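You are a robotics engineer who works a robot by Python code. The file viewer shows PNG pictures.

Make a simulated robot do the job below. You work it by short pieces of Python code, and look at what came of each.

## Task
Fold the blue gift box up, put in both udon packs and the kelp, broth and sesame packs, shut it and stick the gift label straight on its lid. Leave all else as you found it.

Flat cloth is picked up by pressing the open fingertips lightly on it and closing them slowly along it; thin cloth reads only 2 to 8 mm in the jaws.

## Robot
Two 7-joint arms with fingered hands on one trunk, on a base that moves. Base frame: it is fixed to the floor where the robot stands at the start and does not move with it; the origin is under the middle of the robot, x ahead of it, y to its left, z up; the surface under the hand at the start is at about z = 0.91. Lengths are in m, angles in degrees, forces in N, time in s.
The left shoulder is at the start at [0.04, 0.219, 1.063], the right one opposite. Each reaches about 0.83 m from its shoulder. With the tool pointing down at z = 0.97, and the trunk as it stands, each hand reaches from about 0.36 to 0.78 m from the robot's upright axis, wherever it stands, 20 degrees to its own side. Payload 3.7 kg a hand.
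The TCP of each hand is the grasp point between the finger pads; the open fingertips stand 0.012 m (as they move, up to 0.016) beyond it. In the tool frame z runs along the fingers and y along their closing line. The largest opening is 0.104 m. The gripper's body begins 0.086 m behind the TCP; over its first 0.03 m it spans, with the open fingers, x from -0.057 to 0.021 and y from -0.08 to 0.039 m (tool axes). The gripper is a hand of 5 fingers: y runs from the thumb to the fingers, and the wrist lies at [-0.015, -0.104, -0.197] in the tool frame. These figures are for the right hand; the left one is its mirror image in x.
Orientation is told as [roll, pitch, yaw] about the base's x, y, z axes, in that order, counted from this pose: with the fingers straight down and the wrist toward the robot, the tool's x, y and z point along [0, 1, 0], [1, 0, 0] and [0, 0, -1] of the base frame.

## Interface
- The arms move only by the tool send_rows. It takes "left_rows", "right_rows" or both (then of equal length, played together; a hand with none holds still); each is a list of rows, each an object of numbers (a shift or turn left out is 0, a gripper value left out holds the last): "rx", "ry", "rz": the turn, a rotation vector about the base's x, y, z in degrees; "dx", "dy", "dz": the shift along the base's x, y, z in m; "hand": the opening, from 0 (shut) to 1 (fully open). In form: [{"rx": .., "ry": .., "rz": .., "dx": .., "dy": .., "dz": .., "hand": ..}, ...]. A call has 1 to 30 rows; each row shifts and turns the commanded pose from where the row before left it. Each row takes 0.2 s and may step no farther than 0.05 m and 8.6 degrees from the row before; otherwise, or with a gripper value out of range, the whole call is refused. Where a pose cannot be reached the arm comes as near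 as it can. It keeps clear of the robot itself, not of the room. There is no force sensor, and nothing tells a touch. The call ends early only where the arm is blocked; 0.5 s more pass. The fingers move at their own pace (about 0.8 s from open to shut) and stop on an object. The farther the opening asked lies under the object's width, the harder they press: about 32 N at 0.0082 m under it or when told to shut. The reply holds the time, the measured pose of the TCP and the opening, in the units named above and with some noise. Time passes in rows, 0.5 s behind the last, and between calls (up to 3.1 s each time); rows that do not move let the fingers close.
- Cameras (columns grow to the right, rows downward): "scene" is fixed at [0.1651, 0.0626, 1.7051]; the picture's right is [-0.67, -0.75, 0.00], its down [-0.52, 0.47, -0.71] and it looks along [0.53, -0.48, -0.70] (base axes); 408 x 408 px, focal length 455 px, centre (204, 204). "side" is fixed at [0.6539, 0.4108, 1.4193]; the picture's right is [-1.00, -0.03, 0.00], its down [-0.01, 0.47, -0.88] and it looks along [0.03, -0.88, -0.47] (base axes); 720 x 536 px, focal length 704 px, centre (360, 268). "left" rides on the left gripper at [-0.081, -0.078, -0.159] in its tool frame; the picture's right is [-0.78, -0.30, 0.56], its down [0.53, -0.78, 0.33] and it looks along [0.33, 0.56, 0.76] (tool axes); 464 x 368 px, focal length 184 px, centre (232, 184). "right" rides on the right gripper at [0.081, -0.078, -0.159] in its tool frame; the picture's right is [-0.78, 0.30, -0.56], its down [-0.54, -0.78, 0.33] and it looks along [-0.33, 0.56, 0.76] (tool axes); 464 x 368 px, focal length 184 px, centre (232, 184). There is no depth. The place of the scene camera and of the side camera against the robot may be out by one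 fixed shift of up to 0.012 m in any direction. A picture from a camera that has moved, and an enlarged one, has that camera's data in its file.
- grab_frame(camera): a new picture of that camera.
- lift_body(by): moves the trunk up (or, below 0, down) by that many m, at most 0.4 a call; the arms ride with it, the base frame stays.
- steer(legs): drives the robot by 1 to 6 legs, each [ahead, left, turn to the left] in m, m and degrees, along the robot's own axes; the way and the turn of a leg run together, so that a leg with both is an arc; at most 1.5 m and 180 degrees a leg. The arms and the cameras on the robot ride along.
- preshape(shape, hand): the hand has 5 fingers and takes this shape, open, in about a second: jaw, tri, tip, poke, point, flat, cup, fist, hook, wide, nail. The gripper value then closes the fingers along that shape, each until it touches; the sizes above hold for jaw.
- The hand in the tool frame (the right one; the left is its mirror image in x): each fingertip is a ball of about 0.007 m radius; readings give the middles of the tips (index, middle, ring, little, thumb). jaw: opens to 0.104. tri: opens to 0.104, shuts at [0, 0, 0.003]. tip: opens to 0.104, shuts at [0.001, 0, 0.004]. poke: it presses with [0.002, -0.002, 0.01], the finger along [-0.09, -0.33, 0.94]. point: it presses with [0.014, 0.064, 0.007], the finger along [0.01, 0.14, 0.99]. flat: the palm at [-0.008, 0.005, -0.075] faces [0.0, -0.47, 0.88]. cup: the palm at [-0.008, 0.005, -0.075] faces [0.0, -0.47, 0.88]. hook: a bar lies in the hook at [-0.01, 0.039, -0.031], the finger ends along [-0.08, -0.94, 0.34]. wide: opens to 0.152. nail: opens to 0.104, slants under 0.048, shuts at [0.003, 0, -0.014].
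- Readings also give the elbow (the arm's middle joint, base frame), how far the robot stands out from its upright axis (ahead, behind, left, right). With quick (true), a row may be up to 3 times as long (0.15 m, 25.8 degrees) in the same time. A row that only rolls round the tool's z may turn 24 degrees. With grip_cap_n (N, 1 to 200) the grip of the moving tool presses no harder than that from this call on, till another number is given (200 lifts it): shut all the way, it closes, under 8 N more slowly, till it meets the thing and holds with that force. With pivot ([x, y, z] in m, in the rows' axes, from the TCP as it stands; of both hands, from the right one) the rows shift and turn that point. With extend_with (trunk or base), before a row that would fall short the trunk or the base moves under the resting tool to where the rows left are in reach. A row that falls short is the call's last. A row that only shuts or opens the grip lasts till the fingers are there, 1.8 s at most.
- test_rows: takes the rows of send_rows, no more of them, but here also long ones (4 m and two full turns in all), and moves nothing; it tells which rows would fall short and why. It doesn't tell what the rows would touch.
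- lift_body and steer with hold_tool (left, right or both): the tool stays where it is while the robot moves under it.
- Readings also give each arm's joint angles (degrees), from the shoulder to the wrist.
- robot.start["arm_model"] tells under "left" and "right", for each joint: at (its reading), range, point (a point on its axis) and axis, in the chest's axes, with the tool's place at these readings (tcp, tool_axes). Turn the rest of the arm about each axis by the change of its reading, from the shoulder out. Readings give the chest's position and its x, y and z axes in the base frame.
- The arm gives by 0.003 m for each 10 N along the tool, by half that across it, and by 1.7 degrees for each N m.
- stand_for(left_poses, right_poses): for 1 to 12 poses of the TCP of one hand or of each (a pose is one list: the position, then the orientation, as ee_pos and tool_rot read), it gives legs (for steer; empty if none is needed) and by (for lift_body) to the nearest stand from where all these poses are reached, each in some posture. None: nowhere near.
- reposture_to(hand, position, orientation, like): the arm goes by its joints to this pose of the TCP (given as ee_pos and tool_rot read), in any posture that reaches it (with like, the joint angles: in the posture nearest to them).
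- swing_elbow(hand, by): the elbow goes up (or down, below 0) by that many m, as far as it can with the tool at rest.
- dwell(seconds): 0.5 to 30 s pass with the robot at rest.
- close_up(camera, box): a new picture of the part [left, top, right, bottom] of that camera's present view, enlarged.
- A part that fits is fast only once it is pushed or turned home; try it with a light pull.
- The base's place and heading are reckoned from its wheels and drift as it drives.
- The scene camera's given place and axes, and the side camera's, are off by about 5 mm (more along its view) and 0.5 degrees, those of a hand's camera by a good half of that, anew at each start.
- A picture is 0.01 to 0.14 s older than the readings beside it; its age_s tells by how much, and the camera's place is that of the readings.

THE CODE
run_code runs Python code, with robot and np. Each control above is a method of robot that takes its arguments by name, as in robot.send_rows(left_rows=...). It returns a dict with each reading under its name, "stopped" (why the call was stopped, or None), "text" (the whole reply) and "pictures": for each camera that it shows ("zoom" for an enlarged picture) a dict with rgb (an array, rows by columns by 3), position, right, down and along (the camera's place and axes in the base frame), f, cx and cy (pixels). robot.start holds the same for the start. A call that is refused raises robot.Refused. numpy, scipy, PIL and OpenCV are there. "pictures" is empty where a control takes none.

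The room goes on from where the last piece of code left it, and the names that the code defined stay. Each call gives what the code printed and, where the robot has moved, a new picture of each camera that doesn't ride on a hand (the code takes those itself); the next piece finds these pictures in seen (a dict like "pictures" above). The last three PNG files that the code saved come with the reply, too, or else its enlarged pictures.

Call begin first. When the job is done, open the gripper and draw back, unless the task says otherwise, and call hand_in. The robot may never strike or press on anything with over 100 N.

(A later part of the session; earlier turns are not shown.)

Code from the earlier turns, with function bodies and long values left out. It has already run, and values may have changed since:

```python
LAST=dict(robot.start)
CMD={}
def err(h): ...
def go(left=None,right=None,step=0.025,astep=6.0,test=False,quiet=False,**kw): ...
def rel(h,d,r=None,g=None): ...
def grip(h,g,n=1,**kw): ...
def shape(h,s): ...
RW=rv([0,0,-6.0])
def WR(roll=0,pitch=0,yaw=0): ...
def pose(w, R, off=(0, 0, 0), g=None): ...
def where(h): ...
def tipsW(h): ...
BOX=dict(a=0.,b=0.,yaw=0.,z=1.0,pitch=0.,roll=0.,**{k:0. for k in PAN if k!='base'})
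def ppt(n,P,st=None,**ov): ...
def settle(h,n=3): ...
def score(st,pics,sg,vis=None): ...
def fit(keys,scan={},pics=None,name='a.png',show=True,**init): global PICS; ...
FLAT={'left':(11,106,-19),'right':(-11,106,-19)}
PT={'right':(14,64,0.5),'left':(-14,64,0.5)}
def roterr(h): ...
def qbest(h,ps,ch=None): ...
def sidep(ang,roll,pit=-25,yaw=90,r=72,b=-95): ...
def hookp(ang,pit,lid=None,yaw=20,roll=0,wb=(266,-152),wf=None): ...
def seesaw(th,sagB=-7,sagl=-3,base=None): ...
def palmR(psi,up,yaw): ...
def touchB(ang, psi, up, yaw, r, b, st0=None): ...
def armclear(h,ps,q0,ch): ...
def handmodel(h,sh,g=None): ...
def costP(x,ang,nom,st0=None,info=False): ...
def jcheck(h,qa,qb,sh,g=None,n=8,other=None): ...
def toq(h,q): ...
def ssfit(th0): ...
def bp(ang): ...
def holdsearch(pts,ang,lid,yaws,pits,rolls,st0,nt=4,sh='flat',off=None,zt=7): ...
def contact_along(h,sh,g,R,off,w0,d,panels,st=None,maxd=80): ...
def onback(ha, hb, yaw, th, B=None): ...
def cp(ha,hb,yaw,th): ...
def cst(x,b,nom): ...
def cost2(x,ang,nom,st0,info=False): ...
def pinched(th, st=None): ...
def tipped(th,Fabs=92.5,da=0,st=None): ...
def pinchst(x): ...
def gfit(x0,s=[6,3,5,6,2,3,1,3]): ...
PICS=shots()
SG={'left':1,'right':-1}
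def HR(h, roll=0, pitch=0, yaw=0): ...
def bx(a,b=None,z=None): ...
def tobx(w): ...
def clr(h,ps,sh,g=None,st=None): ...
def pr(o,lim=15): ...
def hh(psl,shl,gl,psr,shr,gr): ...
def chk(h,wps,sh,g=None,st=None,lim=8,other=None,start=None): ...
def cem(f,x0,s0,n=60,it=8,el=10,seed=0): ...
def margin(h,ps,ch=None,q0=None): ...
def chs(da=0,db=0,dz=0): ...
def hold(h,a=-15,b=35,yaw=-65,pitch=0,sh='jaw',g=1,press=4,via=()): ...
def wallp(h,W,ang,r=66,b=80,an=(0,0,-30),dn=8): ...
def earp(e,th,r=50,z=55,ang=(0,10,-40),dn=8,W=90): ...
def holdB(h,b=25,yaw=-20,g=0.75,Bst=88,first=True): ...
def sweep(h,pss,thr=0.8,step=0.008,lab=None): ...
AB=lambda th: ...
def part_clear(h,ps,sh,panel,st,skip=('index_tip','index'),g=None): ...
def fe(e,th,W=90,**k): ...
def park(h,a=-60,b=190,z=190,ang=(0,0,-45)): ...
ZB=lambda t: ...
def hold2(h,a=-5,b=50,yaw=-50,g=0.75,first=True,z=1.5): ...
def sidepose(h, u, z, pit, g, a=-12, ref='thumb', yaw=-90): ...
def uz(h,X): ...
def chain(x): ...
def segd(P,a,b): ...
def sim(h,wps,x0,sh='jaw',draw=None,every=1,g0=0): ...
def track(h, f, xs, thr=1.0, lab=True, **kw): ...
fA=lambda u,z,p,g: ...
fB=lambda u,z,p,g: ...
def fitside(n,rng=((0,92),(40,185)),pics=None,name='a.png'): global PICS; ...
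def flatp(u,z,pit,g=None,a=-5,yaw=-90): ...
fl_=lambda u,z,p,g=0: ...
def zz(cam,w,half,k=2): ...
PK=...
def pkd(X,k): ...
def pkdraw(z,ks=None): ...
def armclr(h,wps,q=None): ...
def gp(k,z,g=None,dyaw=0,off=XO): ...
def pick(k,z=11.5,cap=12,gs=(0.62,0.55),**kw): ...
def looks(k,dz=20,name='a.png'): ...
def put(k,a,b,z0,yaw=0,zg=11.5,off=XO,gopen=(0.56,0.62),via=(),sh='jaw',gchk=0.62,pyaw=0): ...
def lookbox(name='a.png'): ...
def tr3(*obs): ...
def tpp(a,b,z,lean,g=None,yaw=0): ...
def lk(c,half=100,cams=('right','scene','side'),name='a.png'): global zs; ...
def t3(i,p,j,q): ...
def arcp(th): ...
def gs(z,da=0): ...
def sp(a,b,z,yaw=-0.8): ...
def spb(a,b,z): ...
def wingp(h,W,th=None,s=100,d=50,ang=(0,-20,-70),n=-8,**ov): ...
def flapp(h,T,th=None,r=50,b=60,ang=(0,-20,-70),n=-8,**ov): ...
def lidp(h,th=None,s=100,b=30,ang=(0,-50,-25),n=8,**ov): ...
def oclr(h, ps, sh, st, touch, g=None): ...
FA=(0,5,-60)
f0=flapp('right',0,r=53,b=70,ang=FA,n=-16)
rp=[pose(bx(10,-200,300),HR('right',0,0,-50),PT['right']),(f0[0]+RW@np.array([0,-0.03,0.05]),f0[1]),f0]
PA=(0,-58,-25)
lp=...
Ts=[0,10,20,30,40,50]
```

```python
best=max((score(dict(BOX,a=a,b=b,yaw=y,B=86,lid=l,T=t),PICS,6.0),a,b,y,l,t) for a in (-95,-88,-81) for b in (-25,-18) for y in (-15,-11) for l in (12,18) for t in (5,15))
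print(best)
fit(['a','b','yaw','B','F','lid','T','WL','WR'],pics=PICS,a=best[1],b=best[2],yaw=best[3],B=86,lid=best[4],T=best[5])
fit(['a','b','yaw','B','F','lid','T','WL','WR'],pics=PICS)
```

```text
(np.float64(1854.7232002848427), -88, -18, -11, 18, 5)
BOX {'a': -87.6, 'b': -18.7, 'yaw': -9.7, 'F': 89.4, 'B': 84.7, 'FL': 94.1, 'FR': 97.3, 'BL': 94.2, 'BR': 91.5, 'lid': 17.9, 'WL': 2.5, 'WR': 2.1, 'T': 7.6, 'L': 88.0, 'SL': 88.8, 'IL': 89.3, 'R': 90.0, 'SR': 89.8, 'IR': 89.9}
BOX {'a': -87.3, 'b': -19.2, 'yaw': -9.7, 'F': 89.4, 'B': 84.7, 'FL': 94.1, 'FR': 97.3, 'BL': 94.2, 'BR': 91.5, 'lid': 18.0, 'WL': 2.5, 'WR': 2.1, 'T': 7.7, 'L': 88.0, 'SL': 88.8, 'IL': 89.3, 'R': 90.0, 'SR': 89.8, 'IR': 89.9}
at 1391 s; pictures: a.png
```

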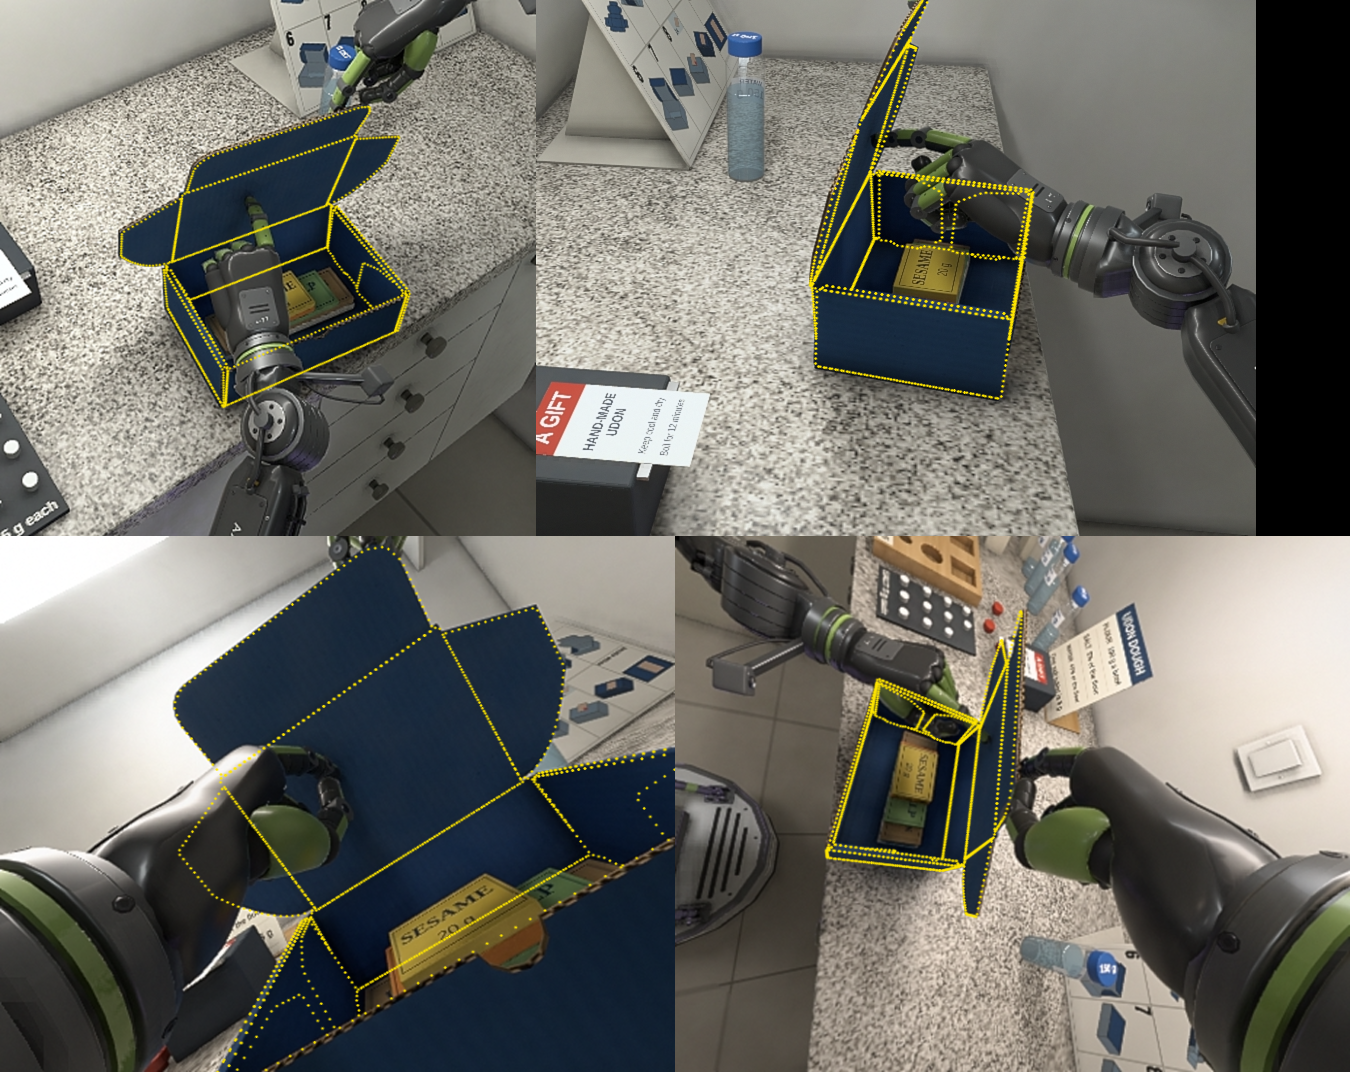

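```python
go(right=rel('right',RW@np.array([0.02,0,0.012])),quiet=True,step=0.008)
go(right=rel('right',RW@np.array([0.025,0,0.01])),left=rel('left',RW@np.array([-0.02,0.005,0])),quiet=True,step=0.008)
go(right=[rel('right',RW@np.array([0.01,-0.03,0.05])),pose([-60,-260,300],WR(0,0,50),PT['right'])],quiet=True)
PK0={k:tobx(np.array([v[0],v[1],0.]))  for k,v in PK.items()}
PKB={'udon':(2,2),'whole':(2,2),'kelp':(2,3),'broth':(2,17),'sesame':(2,14)}
def pkupd():
    for k,(a,b) in PKB.items():
        w=bx(a,b,0); PK[k][:3]=[w[0],w[1],BOX['yaw']]
fit(['a','b','yaw','B','F','lid','T','WL','WR'],scan={'lid':(0,20),'T':(-2,8)},lid=8,T=2); pkupd()
def holdp(h,z,b=55,a=2,yaw=0,g=None,pit=0): return pose(bx(a,SG[h]*b,z),HR(h,0,pit,yaw),(0,0,0),g)
for hh_ in ('left','right'):
  for g in (0.85,0.95):
    print(hh_,g,pr(clr(hh_,holdp(hh_,11),'jaw',g,{'lid':20}),25),round(margin(hh_,holdp(hh_,11))[0]))
```

```text
BOX {'a': -87.0, 'b': -18.9, 'yaw': -9.7, 'F': 89.4, 'B': 84.7, 'FL': 94.1, 'FR': 97.3, 'BL': 94.2, 'BR': 91.5, 'lid': 6.0, 'WL': 2.5, 'WR': 2.1, 'T': -0.0, 'L': 88.0, 'SL': 88.8, 'IL': 89.3, 'R': 90.0, 'SR': 89.8, 'IR': 89.9}
left 0.85 {'base': (-2, 'index_tip'), 'F': (18, 'thumb_tip'), 'B': (9, 'middle'), 'BL': (3, 'little'), 'lid': (24, 'middle'), 'L': (12, 'little'), 'SL': (5, 'little'), 'IL': (5, 'little'), 'counter': (0, 'index_tip'), 'packs': (7, 'thumb')} 41
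left 0.95 {'base': (-2, 'index_tip'), 'F': (13, 'thumb_tip'), 'B': (5, 'middle'), 'BL': (3, 'little'), 'lid': (22, 'middle'), 'L': (12, 'little'), 'SL': (5, 'little'), 'IL': (5, 'little'), 'counter': (0, 'index_tip'), 'packs': (8, 'thumb')} 41
right 0.85 {'base': (-2, 'index_tip'), 'F': (18, 'thumb_tip'), 'B': (9, 'middle'), 'BR': (5, 'little'), 'lid': (24, 'middle'), 'R': (9, 'little'), 'SR': (3, 'little'), 'IR': (3, 'little'), 'counter': (0, 'index_tip'), 'packs': (11, 'thumb')} 32
right 0.95 {'base': (-2, 'index_tip'), 'F': (13, 'thumb_tip'), 'B': (5, 'middle'), 'BR': (5, 'little'), 'lid': (22, 'middle'), 'R': (9, 'little'), 'SR': (3, 'little'), 'IR': (3, 'little'), 'counter': (0, 'index_tip'), 'packs': (13, 'thumb')} 32
at 1396 s; pictures: scene, side, a.png
```

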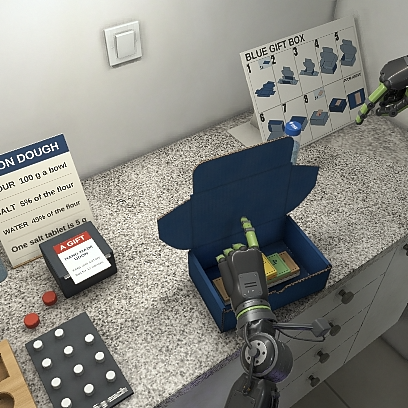

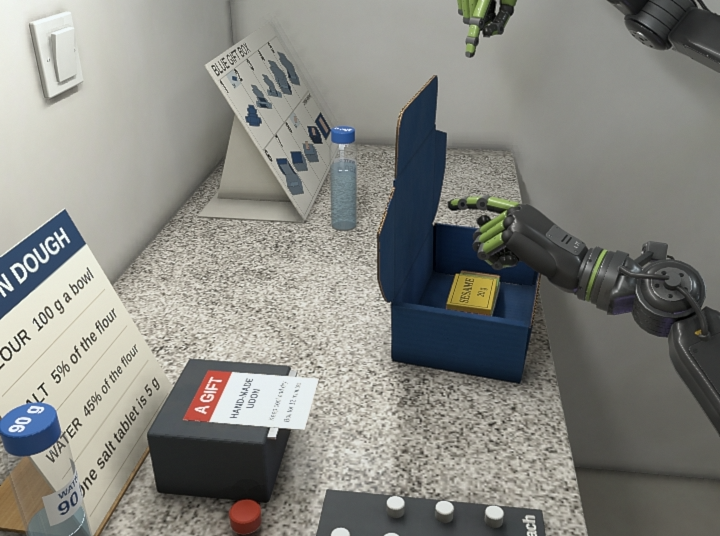

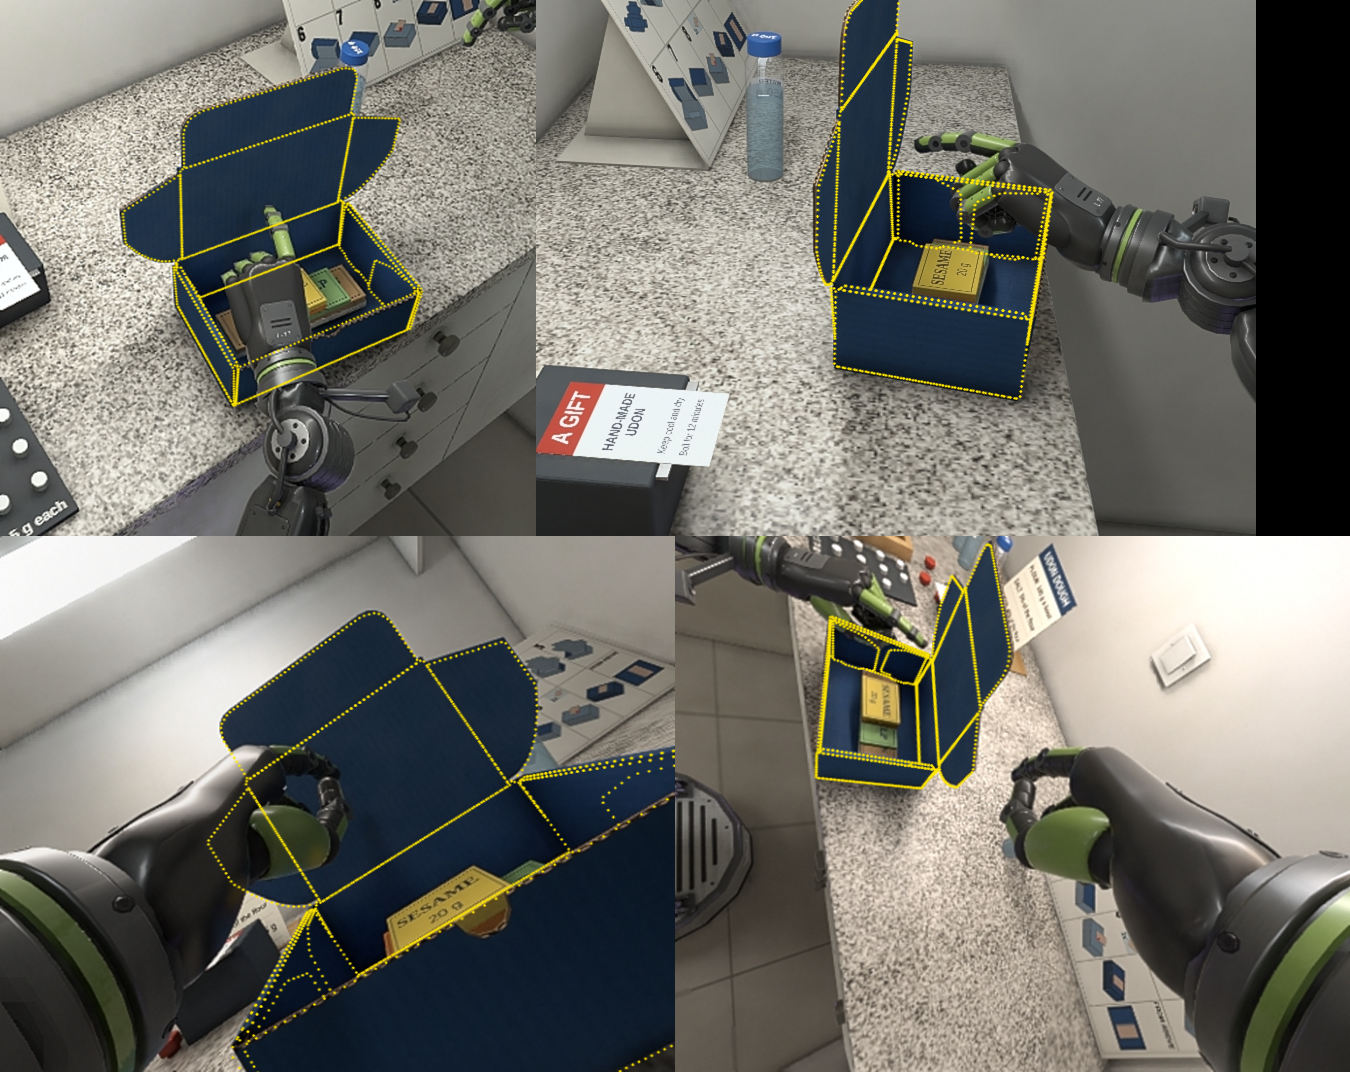

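```python
def holdp(h,z,b=42,a=0,yaw=0,g=None,pit=0): return pose(bx(a,SG[h]*b,z),HR(h,0,pit,yaw),(0,0,0),g)
lp=[pose(bx(35,60,195),HR('left',0,-30,-20),PT['left']),holdp('left',190,a=-25)]
chk('left',lp,'point',lim=25)
go(left=lp,quiet=True,step=0.02); shape('left','jaw'); grip('left',0.87,2)
lp=[holdp('left',120,a=-3),holdp('left',25)]
chk('left',lp,'jaw',0.87,lim=15)
go(left=lp[0],quiet=True); settle('left',4); go(left=lp,quiet=True,step=0.015); where('left'); print(np.round(tobx(tipsW('left')),1))
lk(bx(0,30,40),130,cams=('left','right','side'))
```

```text
path left {} ik 0.0 [  83.   21.  -55.  103.   54. -106.   55.] 
path left {'base': (12, 'index_tip'), 'F': (14, 'thumb_tip'), 'B': (12, 'middle'), 'counter': (14, 'index_tip'), 'packs': (10, 'index')} ik 0.2 [ 67.  26. -68. 103.  40. -87.  58.] 
left W [-77.7  22.8  25.9] [ 0.1  0.1 -9.8] err [2.2 0.3 0.9] [ 0.1  0.1 -0.1] q [67.1, 25.9, -67.0, 103.1, 40.2, -86.7, 57.7] w 0.0892
[[ 54.4  37.6  22.2]
 [ 55.7  53.4  21. ]
 [ 56.1  70.3  26.2]
 [ 51.1  83.9  41.2]
 [-51.3  43.5  23.1]]
at 1406 s; pictures: scene, side
```

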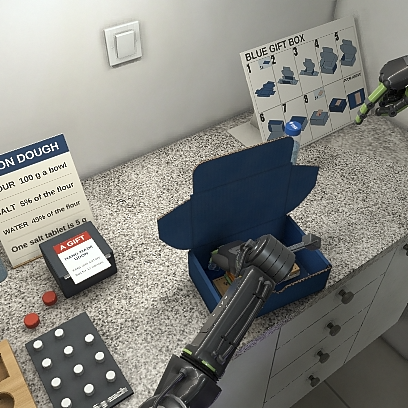

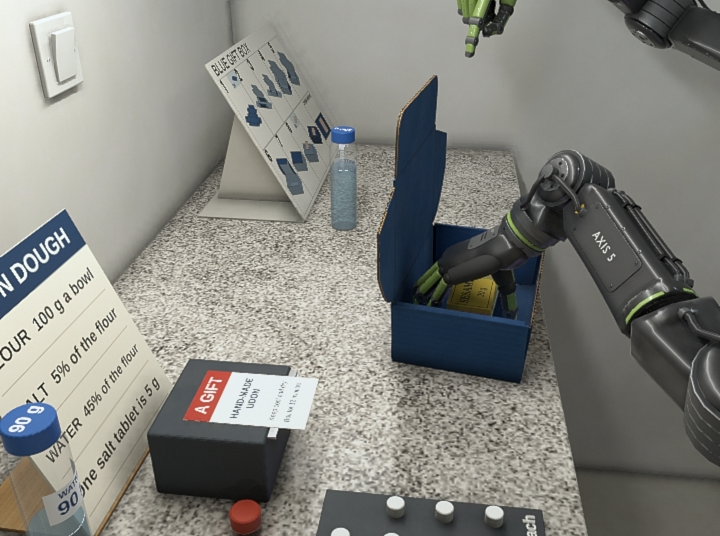

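```python
go(left=holdp('left',8),quiet=True,step=0.005); print(err('left'),np.round(tobx(tipsW('left'))[:,2],1))
B0=dict(BOX)
path=[]
for t in (0.5,1):
    BOX.update(a=B0['a']+(-82-B0['a'])*t,b=B0['b']+(-20-B0['b'])*t,yaw=B0['yaw']*(1-t)); path.append(holdp('left',8))
go(left=path,quiet=True,step=0.005,astep=1.5); print(err('left'))
go(left=holdp('left',3),quiet=True,step=0.003); print(err('left'))
fit(['a','b','yaw','B','F','lid','T','WL','WR'],name='b.png'); pkupd()
```

```text
(array([ 2.1, -0.6,  4.6]), array([-0.2, -0.8, -0.1])) [ 9.7 10.4 13.7 28.6  9. ]
(array([ 1.4, -2.4,  4.7]), array([-0.3, -0.8, -0.2]))
(array([ 2.8, -2.2,  9.8]), array([-0.3, -1.1, -0.2]))
BOX {'a': -86.6, 'b': -19.7, 'yaw': -9.9, 'F': 89.2, 'B': 85.8, 'FL': 94.1, 'FR': 97.3, 'BL': 94.2, 'BR': 91.5, 'lid': 4.2, 'WL': 1.8, 'WR': 2.8, 'T': 1.5, 'L': 88.0, 'SL': 88.8, 'IL': 89.3, 'R': 90.0, 'SR': 89.8, 'IR': 89.9}
at 1411 s; pictures: scene, side, b.png
```

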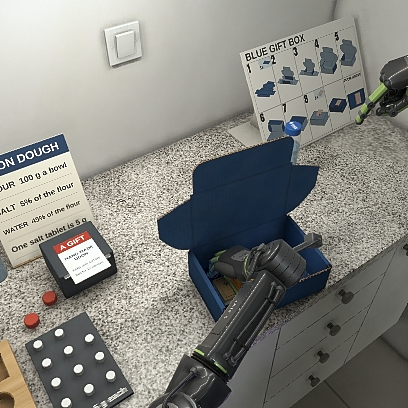

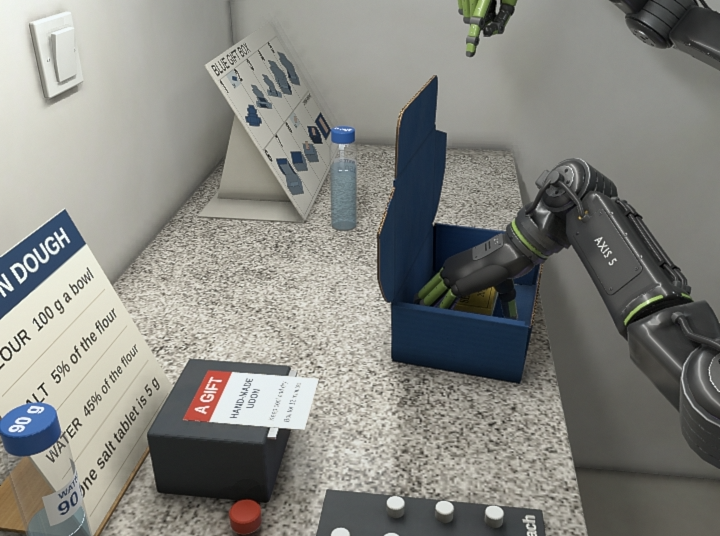

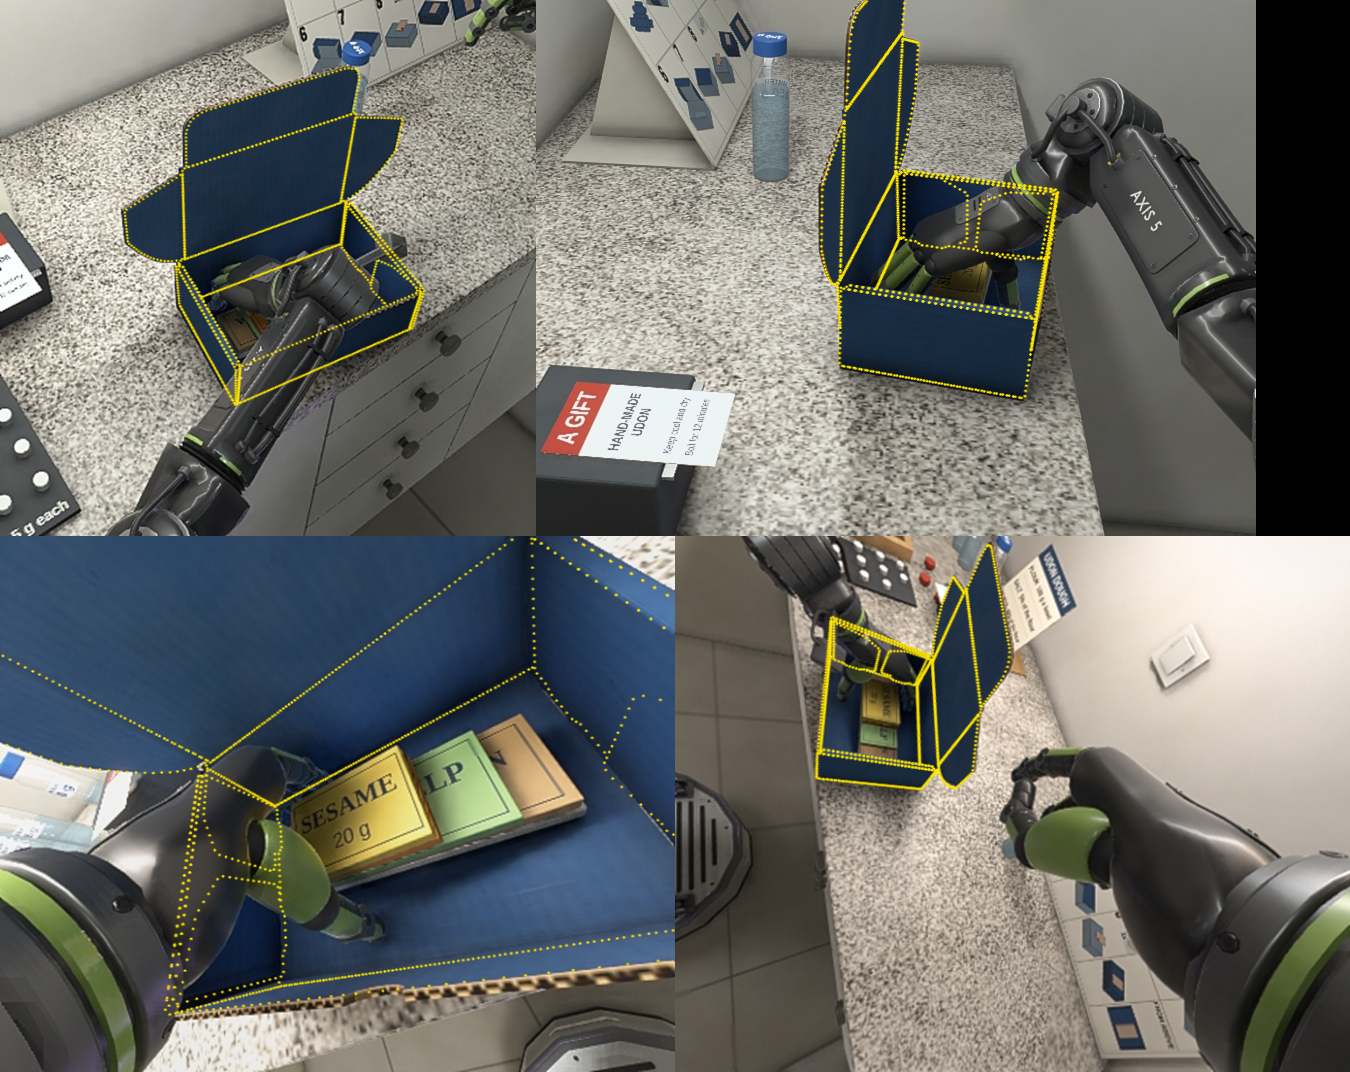

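```python
def thW(W): return float(np.interp(W,[0,10,20,30,45,60,75,92],[5,9,13,15,15,13,10,8]))
for ang in [(0,-20,-80),(0,-20,-95),(0,-35,-95),(0,-10,-90),(0,-35,-105)]:
    o=[]
    for W in (3,20,45,70,93):
        ps=wingp('right',W,thW(W),s=60,d=52,ang=ang); o.append((oclr('right',ps,'point',{'WR':W,'lid':thW(W)},['WR']),round(margin('right',ps)[0]),hh(CMD['left'],'jaw',0.87,ps,'point',None)[0]))
    print(ang,o)
```

```text
(0, -20, -80) [((5.5, 'WR', 'index'), 41, 160), ((13.5, 'WR', 'index'), 44, 142), ((15.6, 'WR', 'index'), 48, 121), ((16.2, 'WR', 'index'), 50, 102), ((16.3, 'WR', 'index'), 51, 88)]
(0, -20, -95) [((10.3, 'WR', 'index'), 28, 160), ((15.0, 'WR', 'index'), 32, 142), ((16.5, 'WR', 'index'), 33, 121), ((16.5, 'WR', 'index'), 34, 102), ((16.1, 'WR', 'index'), 35, 88)]
(0, -35, -95) [((11.5, 'WR', 'index'), 25, 161), ((15.5, 'WR', 'index'), 27, 143), ((17.7, 'WR', 'index'), 32, 121), ((18.3, 'WR', 'index'), 36, 102), ((18.0, 'WR', 'index'), 37, 88)]
(0, -10, -90) [((6.9, 'WR', 'index'), 33, 160), ((14.2, 'WR', 'index'), 36, 142), ((15.3, 'WR', 'index'), 39, 121), ((15.1, 'WR', 'index'), 42, 102), ((14.8, 'WR', 'index'), 43, 87)]
(0, -35, -105) [((14.1, 'WR', 'index'), -14, 161), ((16.5, 'WR', 'index'), 13, 143), ((18.3, 'WR', 'index'), 22, 121), ((18.4, 'WR', 'index'), 23, 102), ((17.6, 'WR', 'index'), 24, 88)]
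at 1411 s; pictures: none, as the robot has not moved
```

```python
WA=(0,-25,-90)
w0=wingp('right',3,4.5,s=60,d=52,ang=WA,n=-20)
rp=[pose(bx(90,-235,230),HR('right',0,-15,-75),PT['right']),wingp('right',3,4.5,s=70,d=100,ang=WA,n=-22),w0]
chk('right',rp,'point',lim=20,other=(CMD['left'],'jaw',0.87)); print(armclr('right',rp))
go(right=rp[:2],quiet=True); settle('right',3); go(right=w0,quiet=True,step=0.015); where('right')
Ws=[3,10,20,30,45]
sweep('right',[wingp('right',W,thW(W),s=60,d=52,ang=WA) for W in Ws],lab=Ws,thr=1.0)
fit(['a','b','yaw','B','lid','WR'],scan={'lid':(0,30),'WR':(10,60)},WR=40,lid=15)
```

```text
path right {'WR': (11, 'index_tip')} ik 0.1 [ 78.  39. -63.  46. 130. -83. -77.] (172, 'cam', 'index_tip')
{}
right W [ -14.  -258.2  109.4] [ -0.3 -25.   80.5] err [-0.6 -2.8 -2.4] [-0.1 -0.3  0.2] q [77.2, 39.5, -61.2, 47.2, 128.9, -82.6, -77.4] w 0.0961
[(3, 0.27), (10, 0.28), (20, 0.3), (30, 0.24), (45, 0.3)]
BOX {'a': -86.6, 'b': -19.4, 'yaw': -10.0, 'F': 89.2, 'B': 89.4, 'FL': 94.1, 'FR': 97.3, 'BL': 94.2, 'BR': 91.5, 'lid': 12.4, 'WL': 1.8, 'WR': 41.9, 'T': 1.5, 'L': 88.0, 'SL': 88.8, 'IL': 89.3, 'R': 90.0, 'SR': 89.8, 'IR': 89.9}
at 1422 s; pictures: scene, side, a.png
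```

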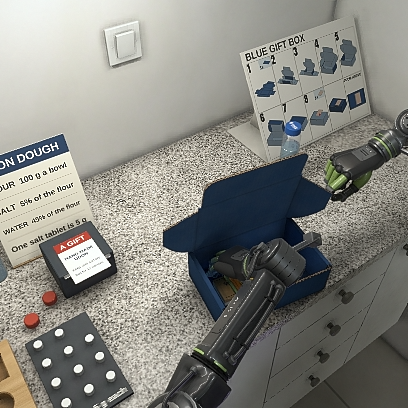

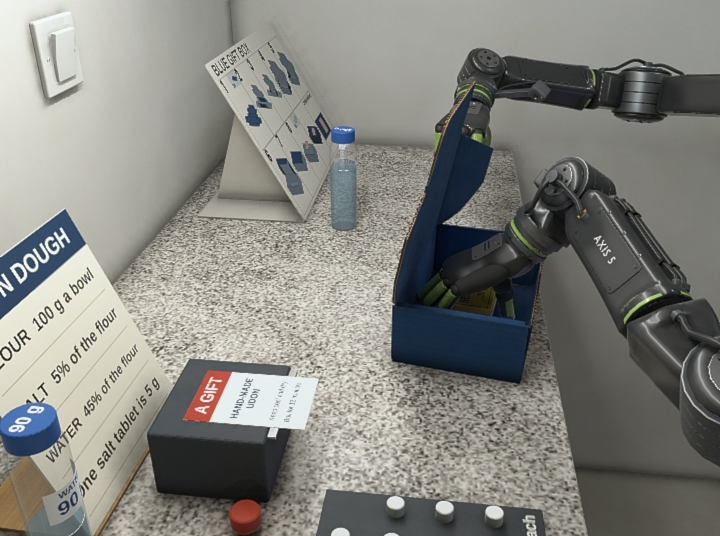

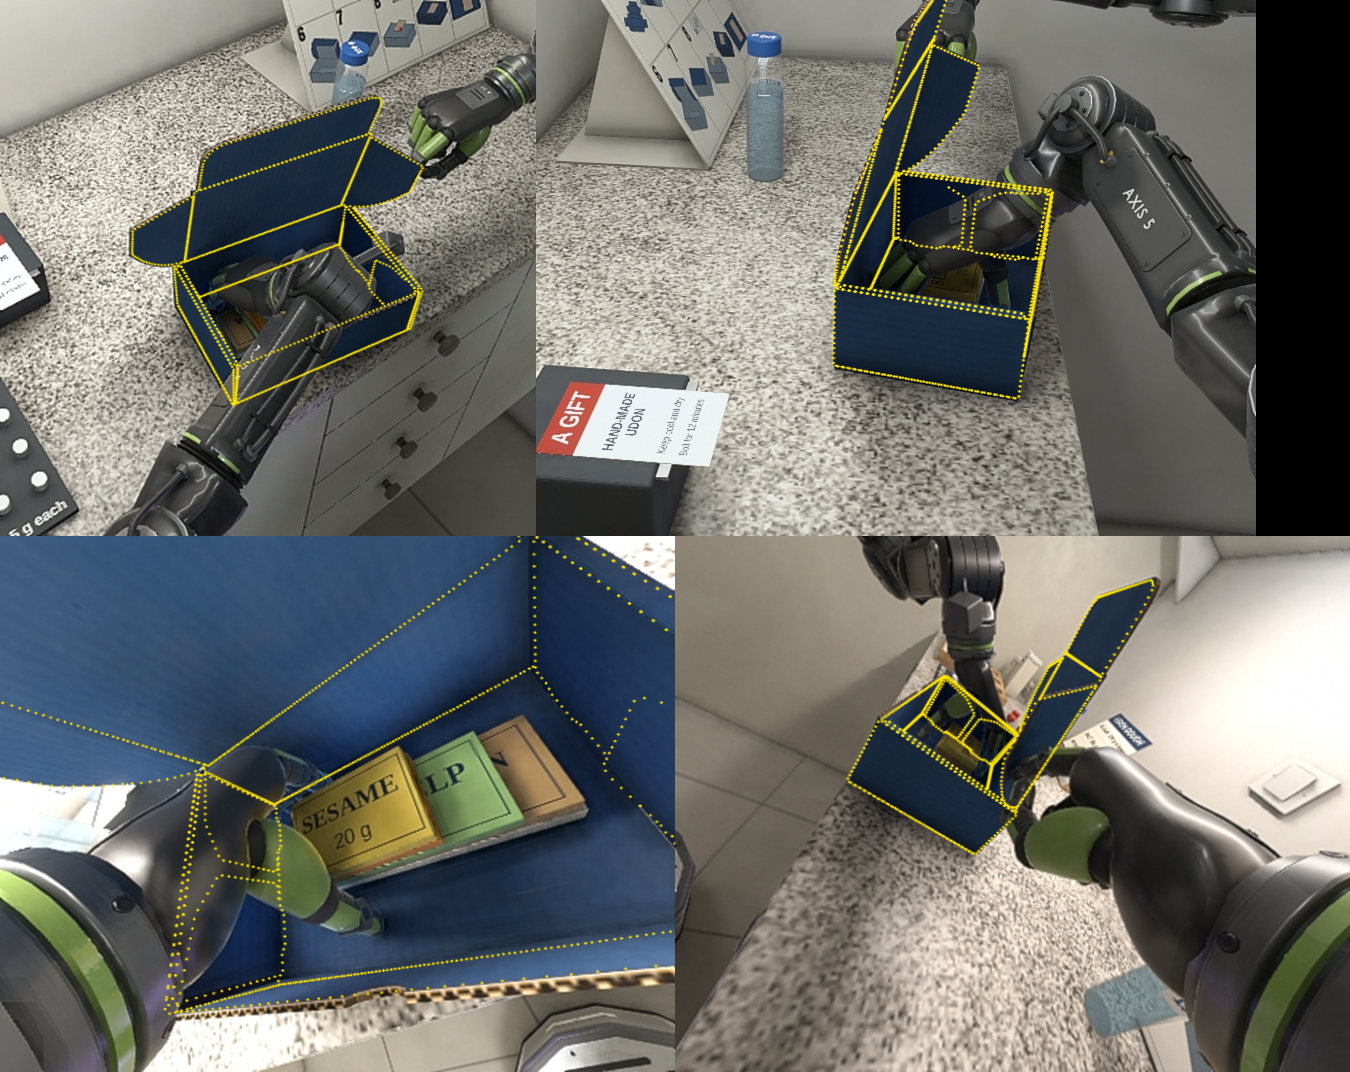

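```python
Ws=[55,65,75,85,93]
sweep('right',[wingp('right',W,float(np.interp(W,[45,93],[11,7])),s=60,d=52,ang=WA,B=88.5) for W in Ws],lab=Ws,thr=1.0)
fit(['a','b','yaw','B','lid','WR'],scan={'lid':(0,30),'WR':(70,100)},WR=90,lid=8,name='b.png')
go(right=[wingp('right',W,8,s=60,d=52,ang=WA,B=88) for W in (80,65,50)]+[wingp('right',45,8,s=60,d=52,ang=WA,B=88,n=-25)],quiet=True,step=0.012)
fit(['a','b','yaw','B','lid','WR'],scan={'lid':(0,30),'WR':(40,80)},WR=55,lid=8)
```

```text
[(55, 0.41), (65, 0.42), (75, 0.46), (85, 0.46), (93, 0.52)]
BOX {'a': -86.6, 'b': -19.1, 'yaw': -10.0, 'F': 89.2, 'B': 89.7, 'FL': 94.1, 'FR': 97.3, 'BL': 94.2, 'BR': 91.5, 'lid': 6.3, 'WL': 1.8, 'WR': 90.0, 'T': 1.5, 'L': 88.0, 'SL': 88.8, 'IL': 89.3, 'R': 90.0, 'SR': 89.8, 'IR': 89.9}
BOX {'a': -86.4, 'b': -19.3, 'yaw': -10.0, 'F': 89.2, 'B': 89.8, 'FL': 94.1, 'FR': 97.3, 'BL': 94.2, 'BR': 91.5, 'lid': 4.1, 'WL': 1.8, 'WR': 52.0, 'T': 1.5, 'L': 88.0, 'SL': 88.8, 'IL': 89.3, 'R': 90.0, 'SR': 89.8, 'IR': 89.9}
at 1428 s; pictures: scene, side, b.png, a.png
```

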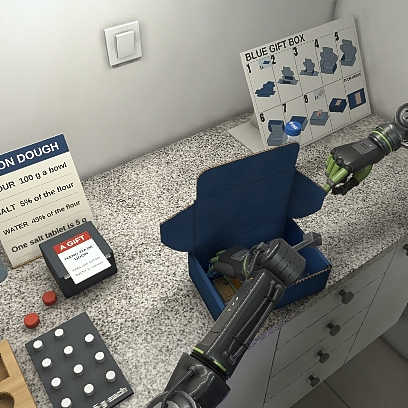

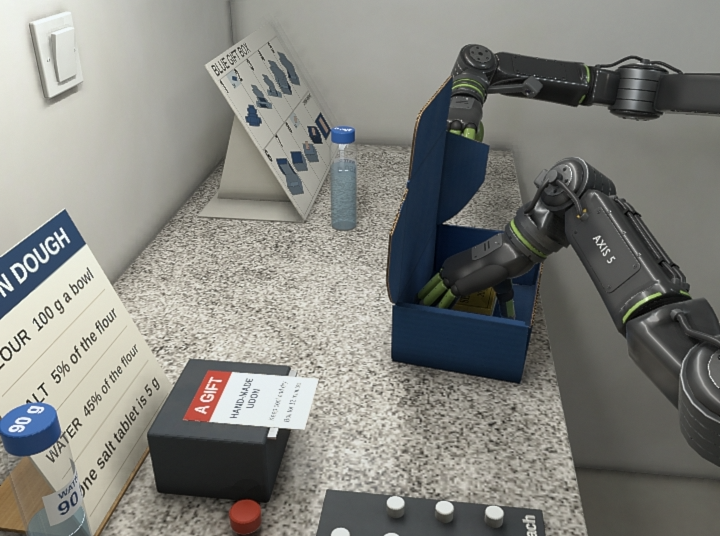

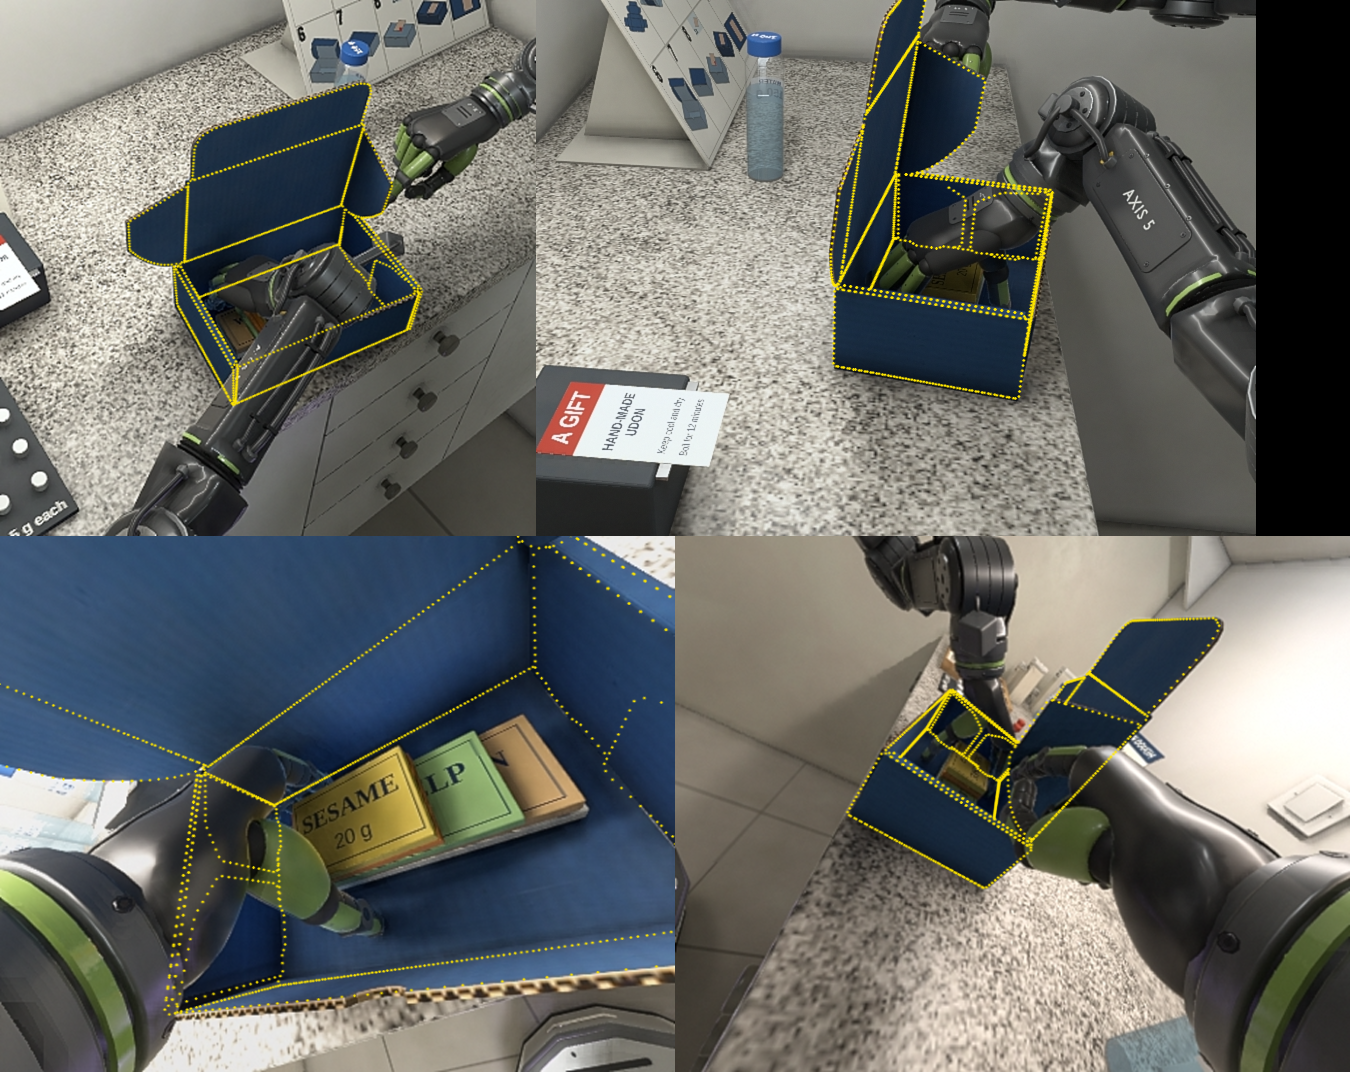

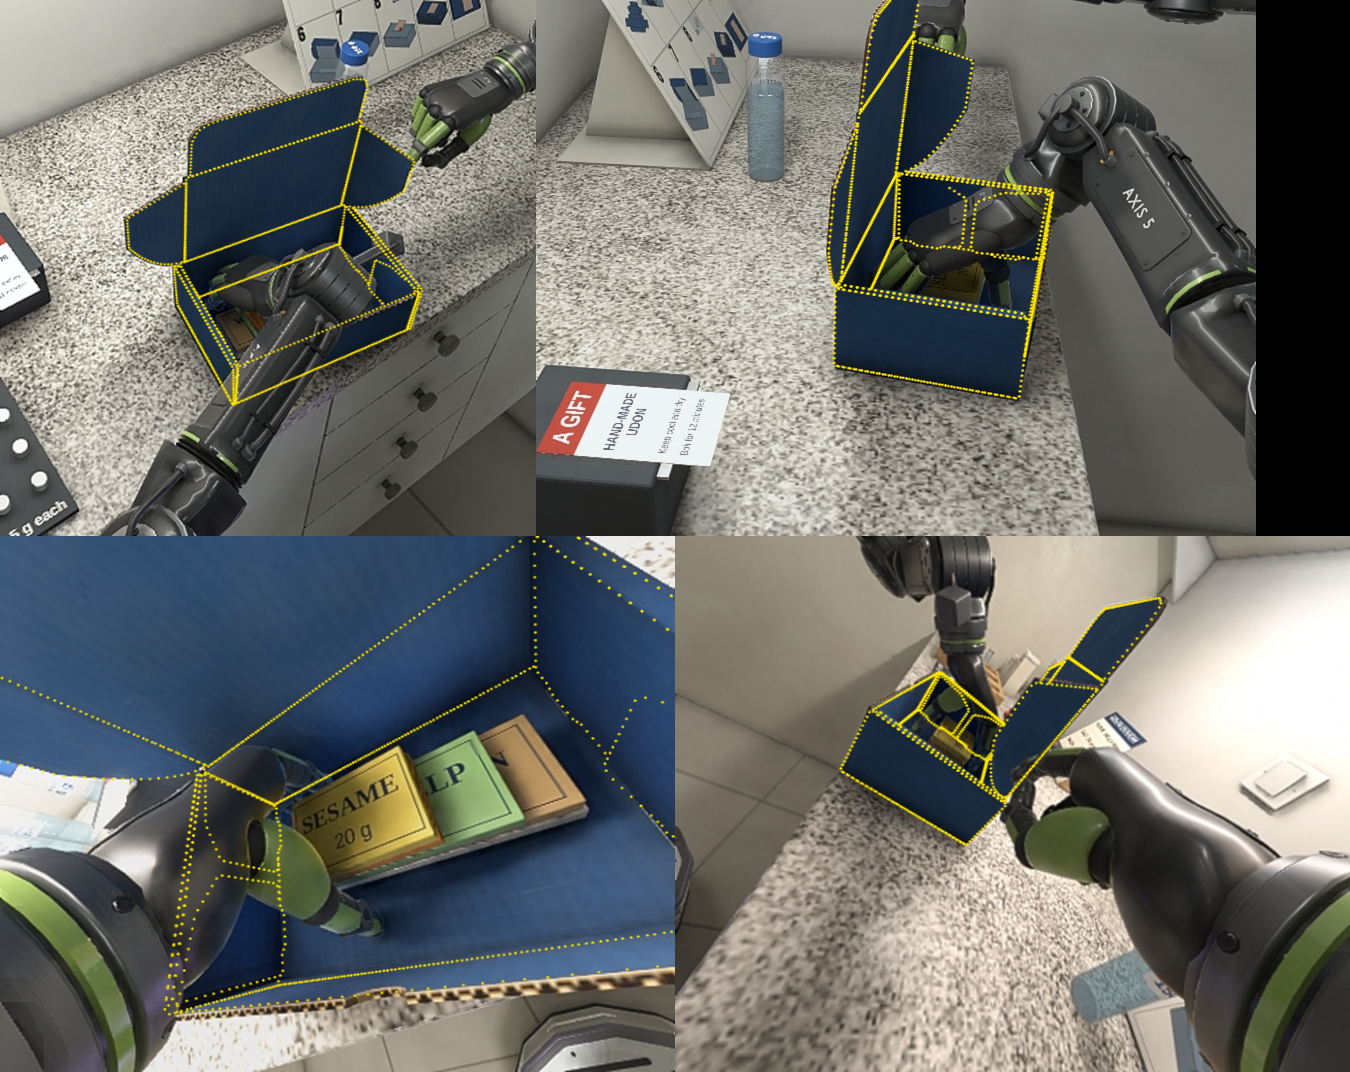

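```python
src='''
def togp(h,T,th,b=45,ang=(0,-41,-45),over=20,dz=0):
    e=tobx(ppt('T',[372,SG[h]*b,0],T=T,lid=th)); f=tobx(ppt('T',[372-over,SG[h]*b,0],T=T,lid=th))
    a=e[0]+over; z=max(e[2],0)+9 if f[2]<=e[2] else f[2]+9
    return pose(bx(a,e[1],z-dz),HR(h,*ang),FLAT[h])
'''
open('lib9.py','a').write(src); exec(src)
for ang in [(0,-41,-30),(0,-41,-45),(0,-36,-45),(0,-41,-60)]:
    o=[]
    for T in (0,30,60,95):
        ps=togp('right',T,4,ang=ang); c=clr('right',ps,'flat',None,{'T':T,'lid':4}); 
        o.append((pr(c,15),round(margin('right',ps)[0]),hh(CMD['left'],'jaw',0.87,ps,'flat',None)))
    print(ang); [print('  ',x) for x in o]
print(pr(clr('left',CMD['left'],'jaw',0.87,{'T':100,'lid':15}),40))
```

```text
(0, -41, -30)
   ({'T': (-1, 'ring')}, 17, (79, 'cam', 'thumb'))
   ({'T': (-1, 'ring')}, 10, (63, 'wrist_tip', 'thumb'))
   ({'T': (-1, 'ring')}, 5, (35, 'wrist_tip', 'thumb'))
   ({'T': (-5, 'little_tip')}, 4, (6, 'cam', 'thumb'))
(0, -41, -45)
   ({'T': (0, 'ring')}, 23, (95, 'cam', 'thumb'))
   ({'T': (0, 'ring')}, 16, (75, 'cam', 'thumb'))
   ({'T': (-1, 'ring')}, 10, (46, 'cam', 'thumb'))
   ({'T': (-7, 'little_tip')}, 9, (9, 'cam', 'thumb'))
(0, -36, -45)
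   ({'T': (2, 'index_tip')}, 24, (103, 'cam', 'thumb'))
   ({'T': (2, 'index_tip')}, 16, (81, 'wrist_tip', 'thumb_tip'))
   ({'T': (2, 'index_tip')}, 11, (50, 'wrist_tip', 'thumb_tip'))
   ({'T': (-4, 'little_tip')}, 9, (15, 'cam', 'thumb'))
(0, -41, -60)
   ({'T': (0, 'middle')}, 36, (111, 'cam', 'thumb'))
   ({'T': (0, 'middle')}, 27, (86, 'cam', 'thumb'))
   ({'T': (0, 'middle')}, 21, (53, 'cam', 'thumb'))
   ({'T': (-7, 'little')}, 20, (15, 'cam', 'thumb_tip'))
{'base': (-8, 'thumb_tip'), 'F': (13, 'thumb_tip'), 'B': (13, 'middle'), 'FL': (22, 'palm'), 'BL': (11, 'little'), 'lid': (29, 'middle'), 'T': (25, 'cam'), 'L': (17, 'little'), 'SL': (14, 'palm'), 'IL': (9, 'little'), 'counter': (-8, 'index_tip'), 'packs': (1, 'index')}
at 1428 s; pictures: none, as the robot has not moved
```

```python
TA=(0,-39,-55)
rp=[pose(bx(20,-235,220),HR('right',0,-25,-80),PT['right']),pose(bx(40,-215,320),HR('right',0,-30,-65),PT['right'])]
chk('right',rp,'point',lim=20,other=(CMD['left'],'jaw',0.87)); print(armclr('right',rp))
go(right=rp,quiet=True); shape('right','flat'); print(LAST['right_fingertips'])
rp=[togp('right',1.5,4,b=100,ang=TA,dz=-35),togp('right',1.5,4,b=30,ang=TA,dz=-15)]
chk('right',rp,'flat',lim=20,other=(CMD['left'],'jaw',0.87))
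go(right=rp,quiet=True,step=0.02); settle('right',4); go(right=togp('right',1.5,4,b=30,ang=TA,dz=-4),quiet=True); where('right'); print(np.round(tobx(tipsW('right')),1),tobx(ppt('T',[372,-50,0])))
lk(bx(70,-50,280),110,cams=('side','right','scene'),name='c.png')
```

```text
path right {} ik 0.2 [ 87.  69. -57.  91. 125. -62. -33.] (137, 'cam', 'index_tip')
{}
[[0.0125, 0.0935, -0.0211], [-0.0112, 0.0972, -0.0105], [-0.0321, 0.0928, -0.0181], [-0.0565, 0.0669, -0.0292], [0.0396, 0.0567, -0.0474]]
path right {'T': (15, 'ring')} ik 0.0 [ 85.  54. -70. 112.  71. -32.  23.] (115, 'cam', 'thumb')
right W [ -69.6 -104.4  228.5] [  0.3 -38.9  44.9] err [0.8 0.5 0.6] [0.1 0.2 0.1] q [82.0, 54.0, -68.9, 113.0, 67.8, -31.8, 23.6] w 0.0961
[[ 55.8 -25.6 309. ]
 [ 81.  -29.4 309.6]
 [ 92.6 -49.8 308.2]
 [ 97.4 -82.4 304.3]
 [  7.3 -46.6 301.2]] [ 59.68316396 -50.         296.3505835 ]
at 1436 s; pictures: scene, side, c.png
```

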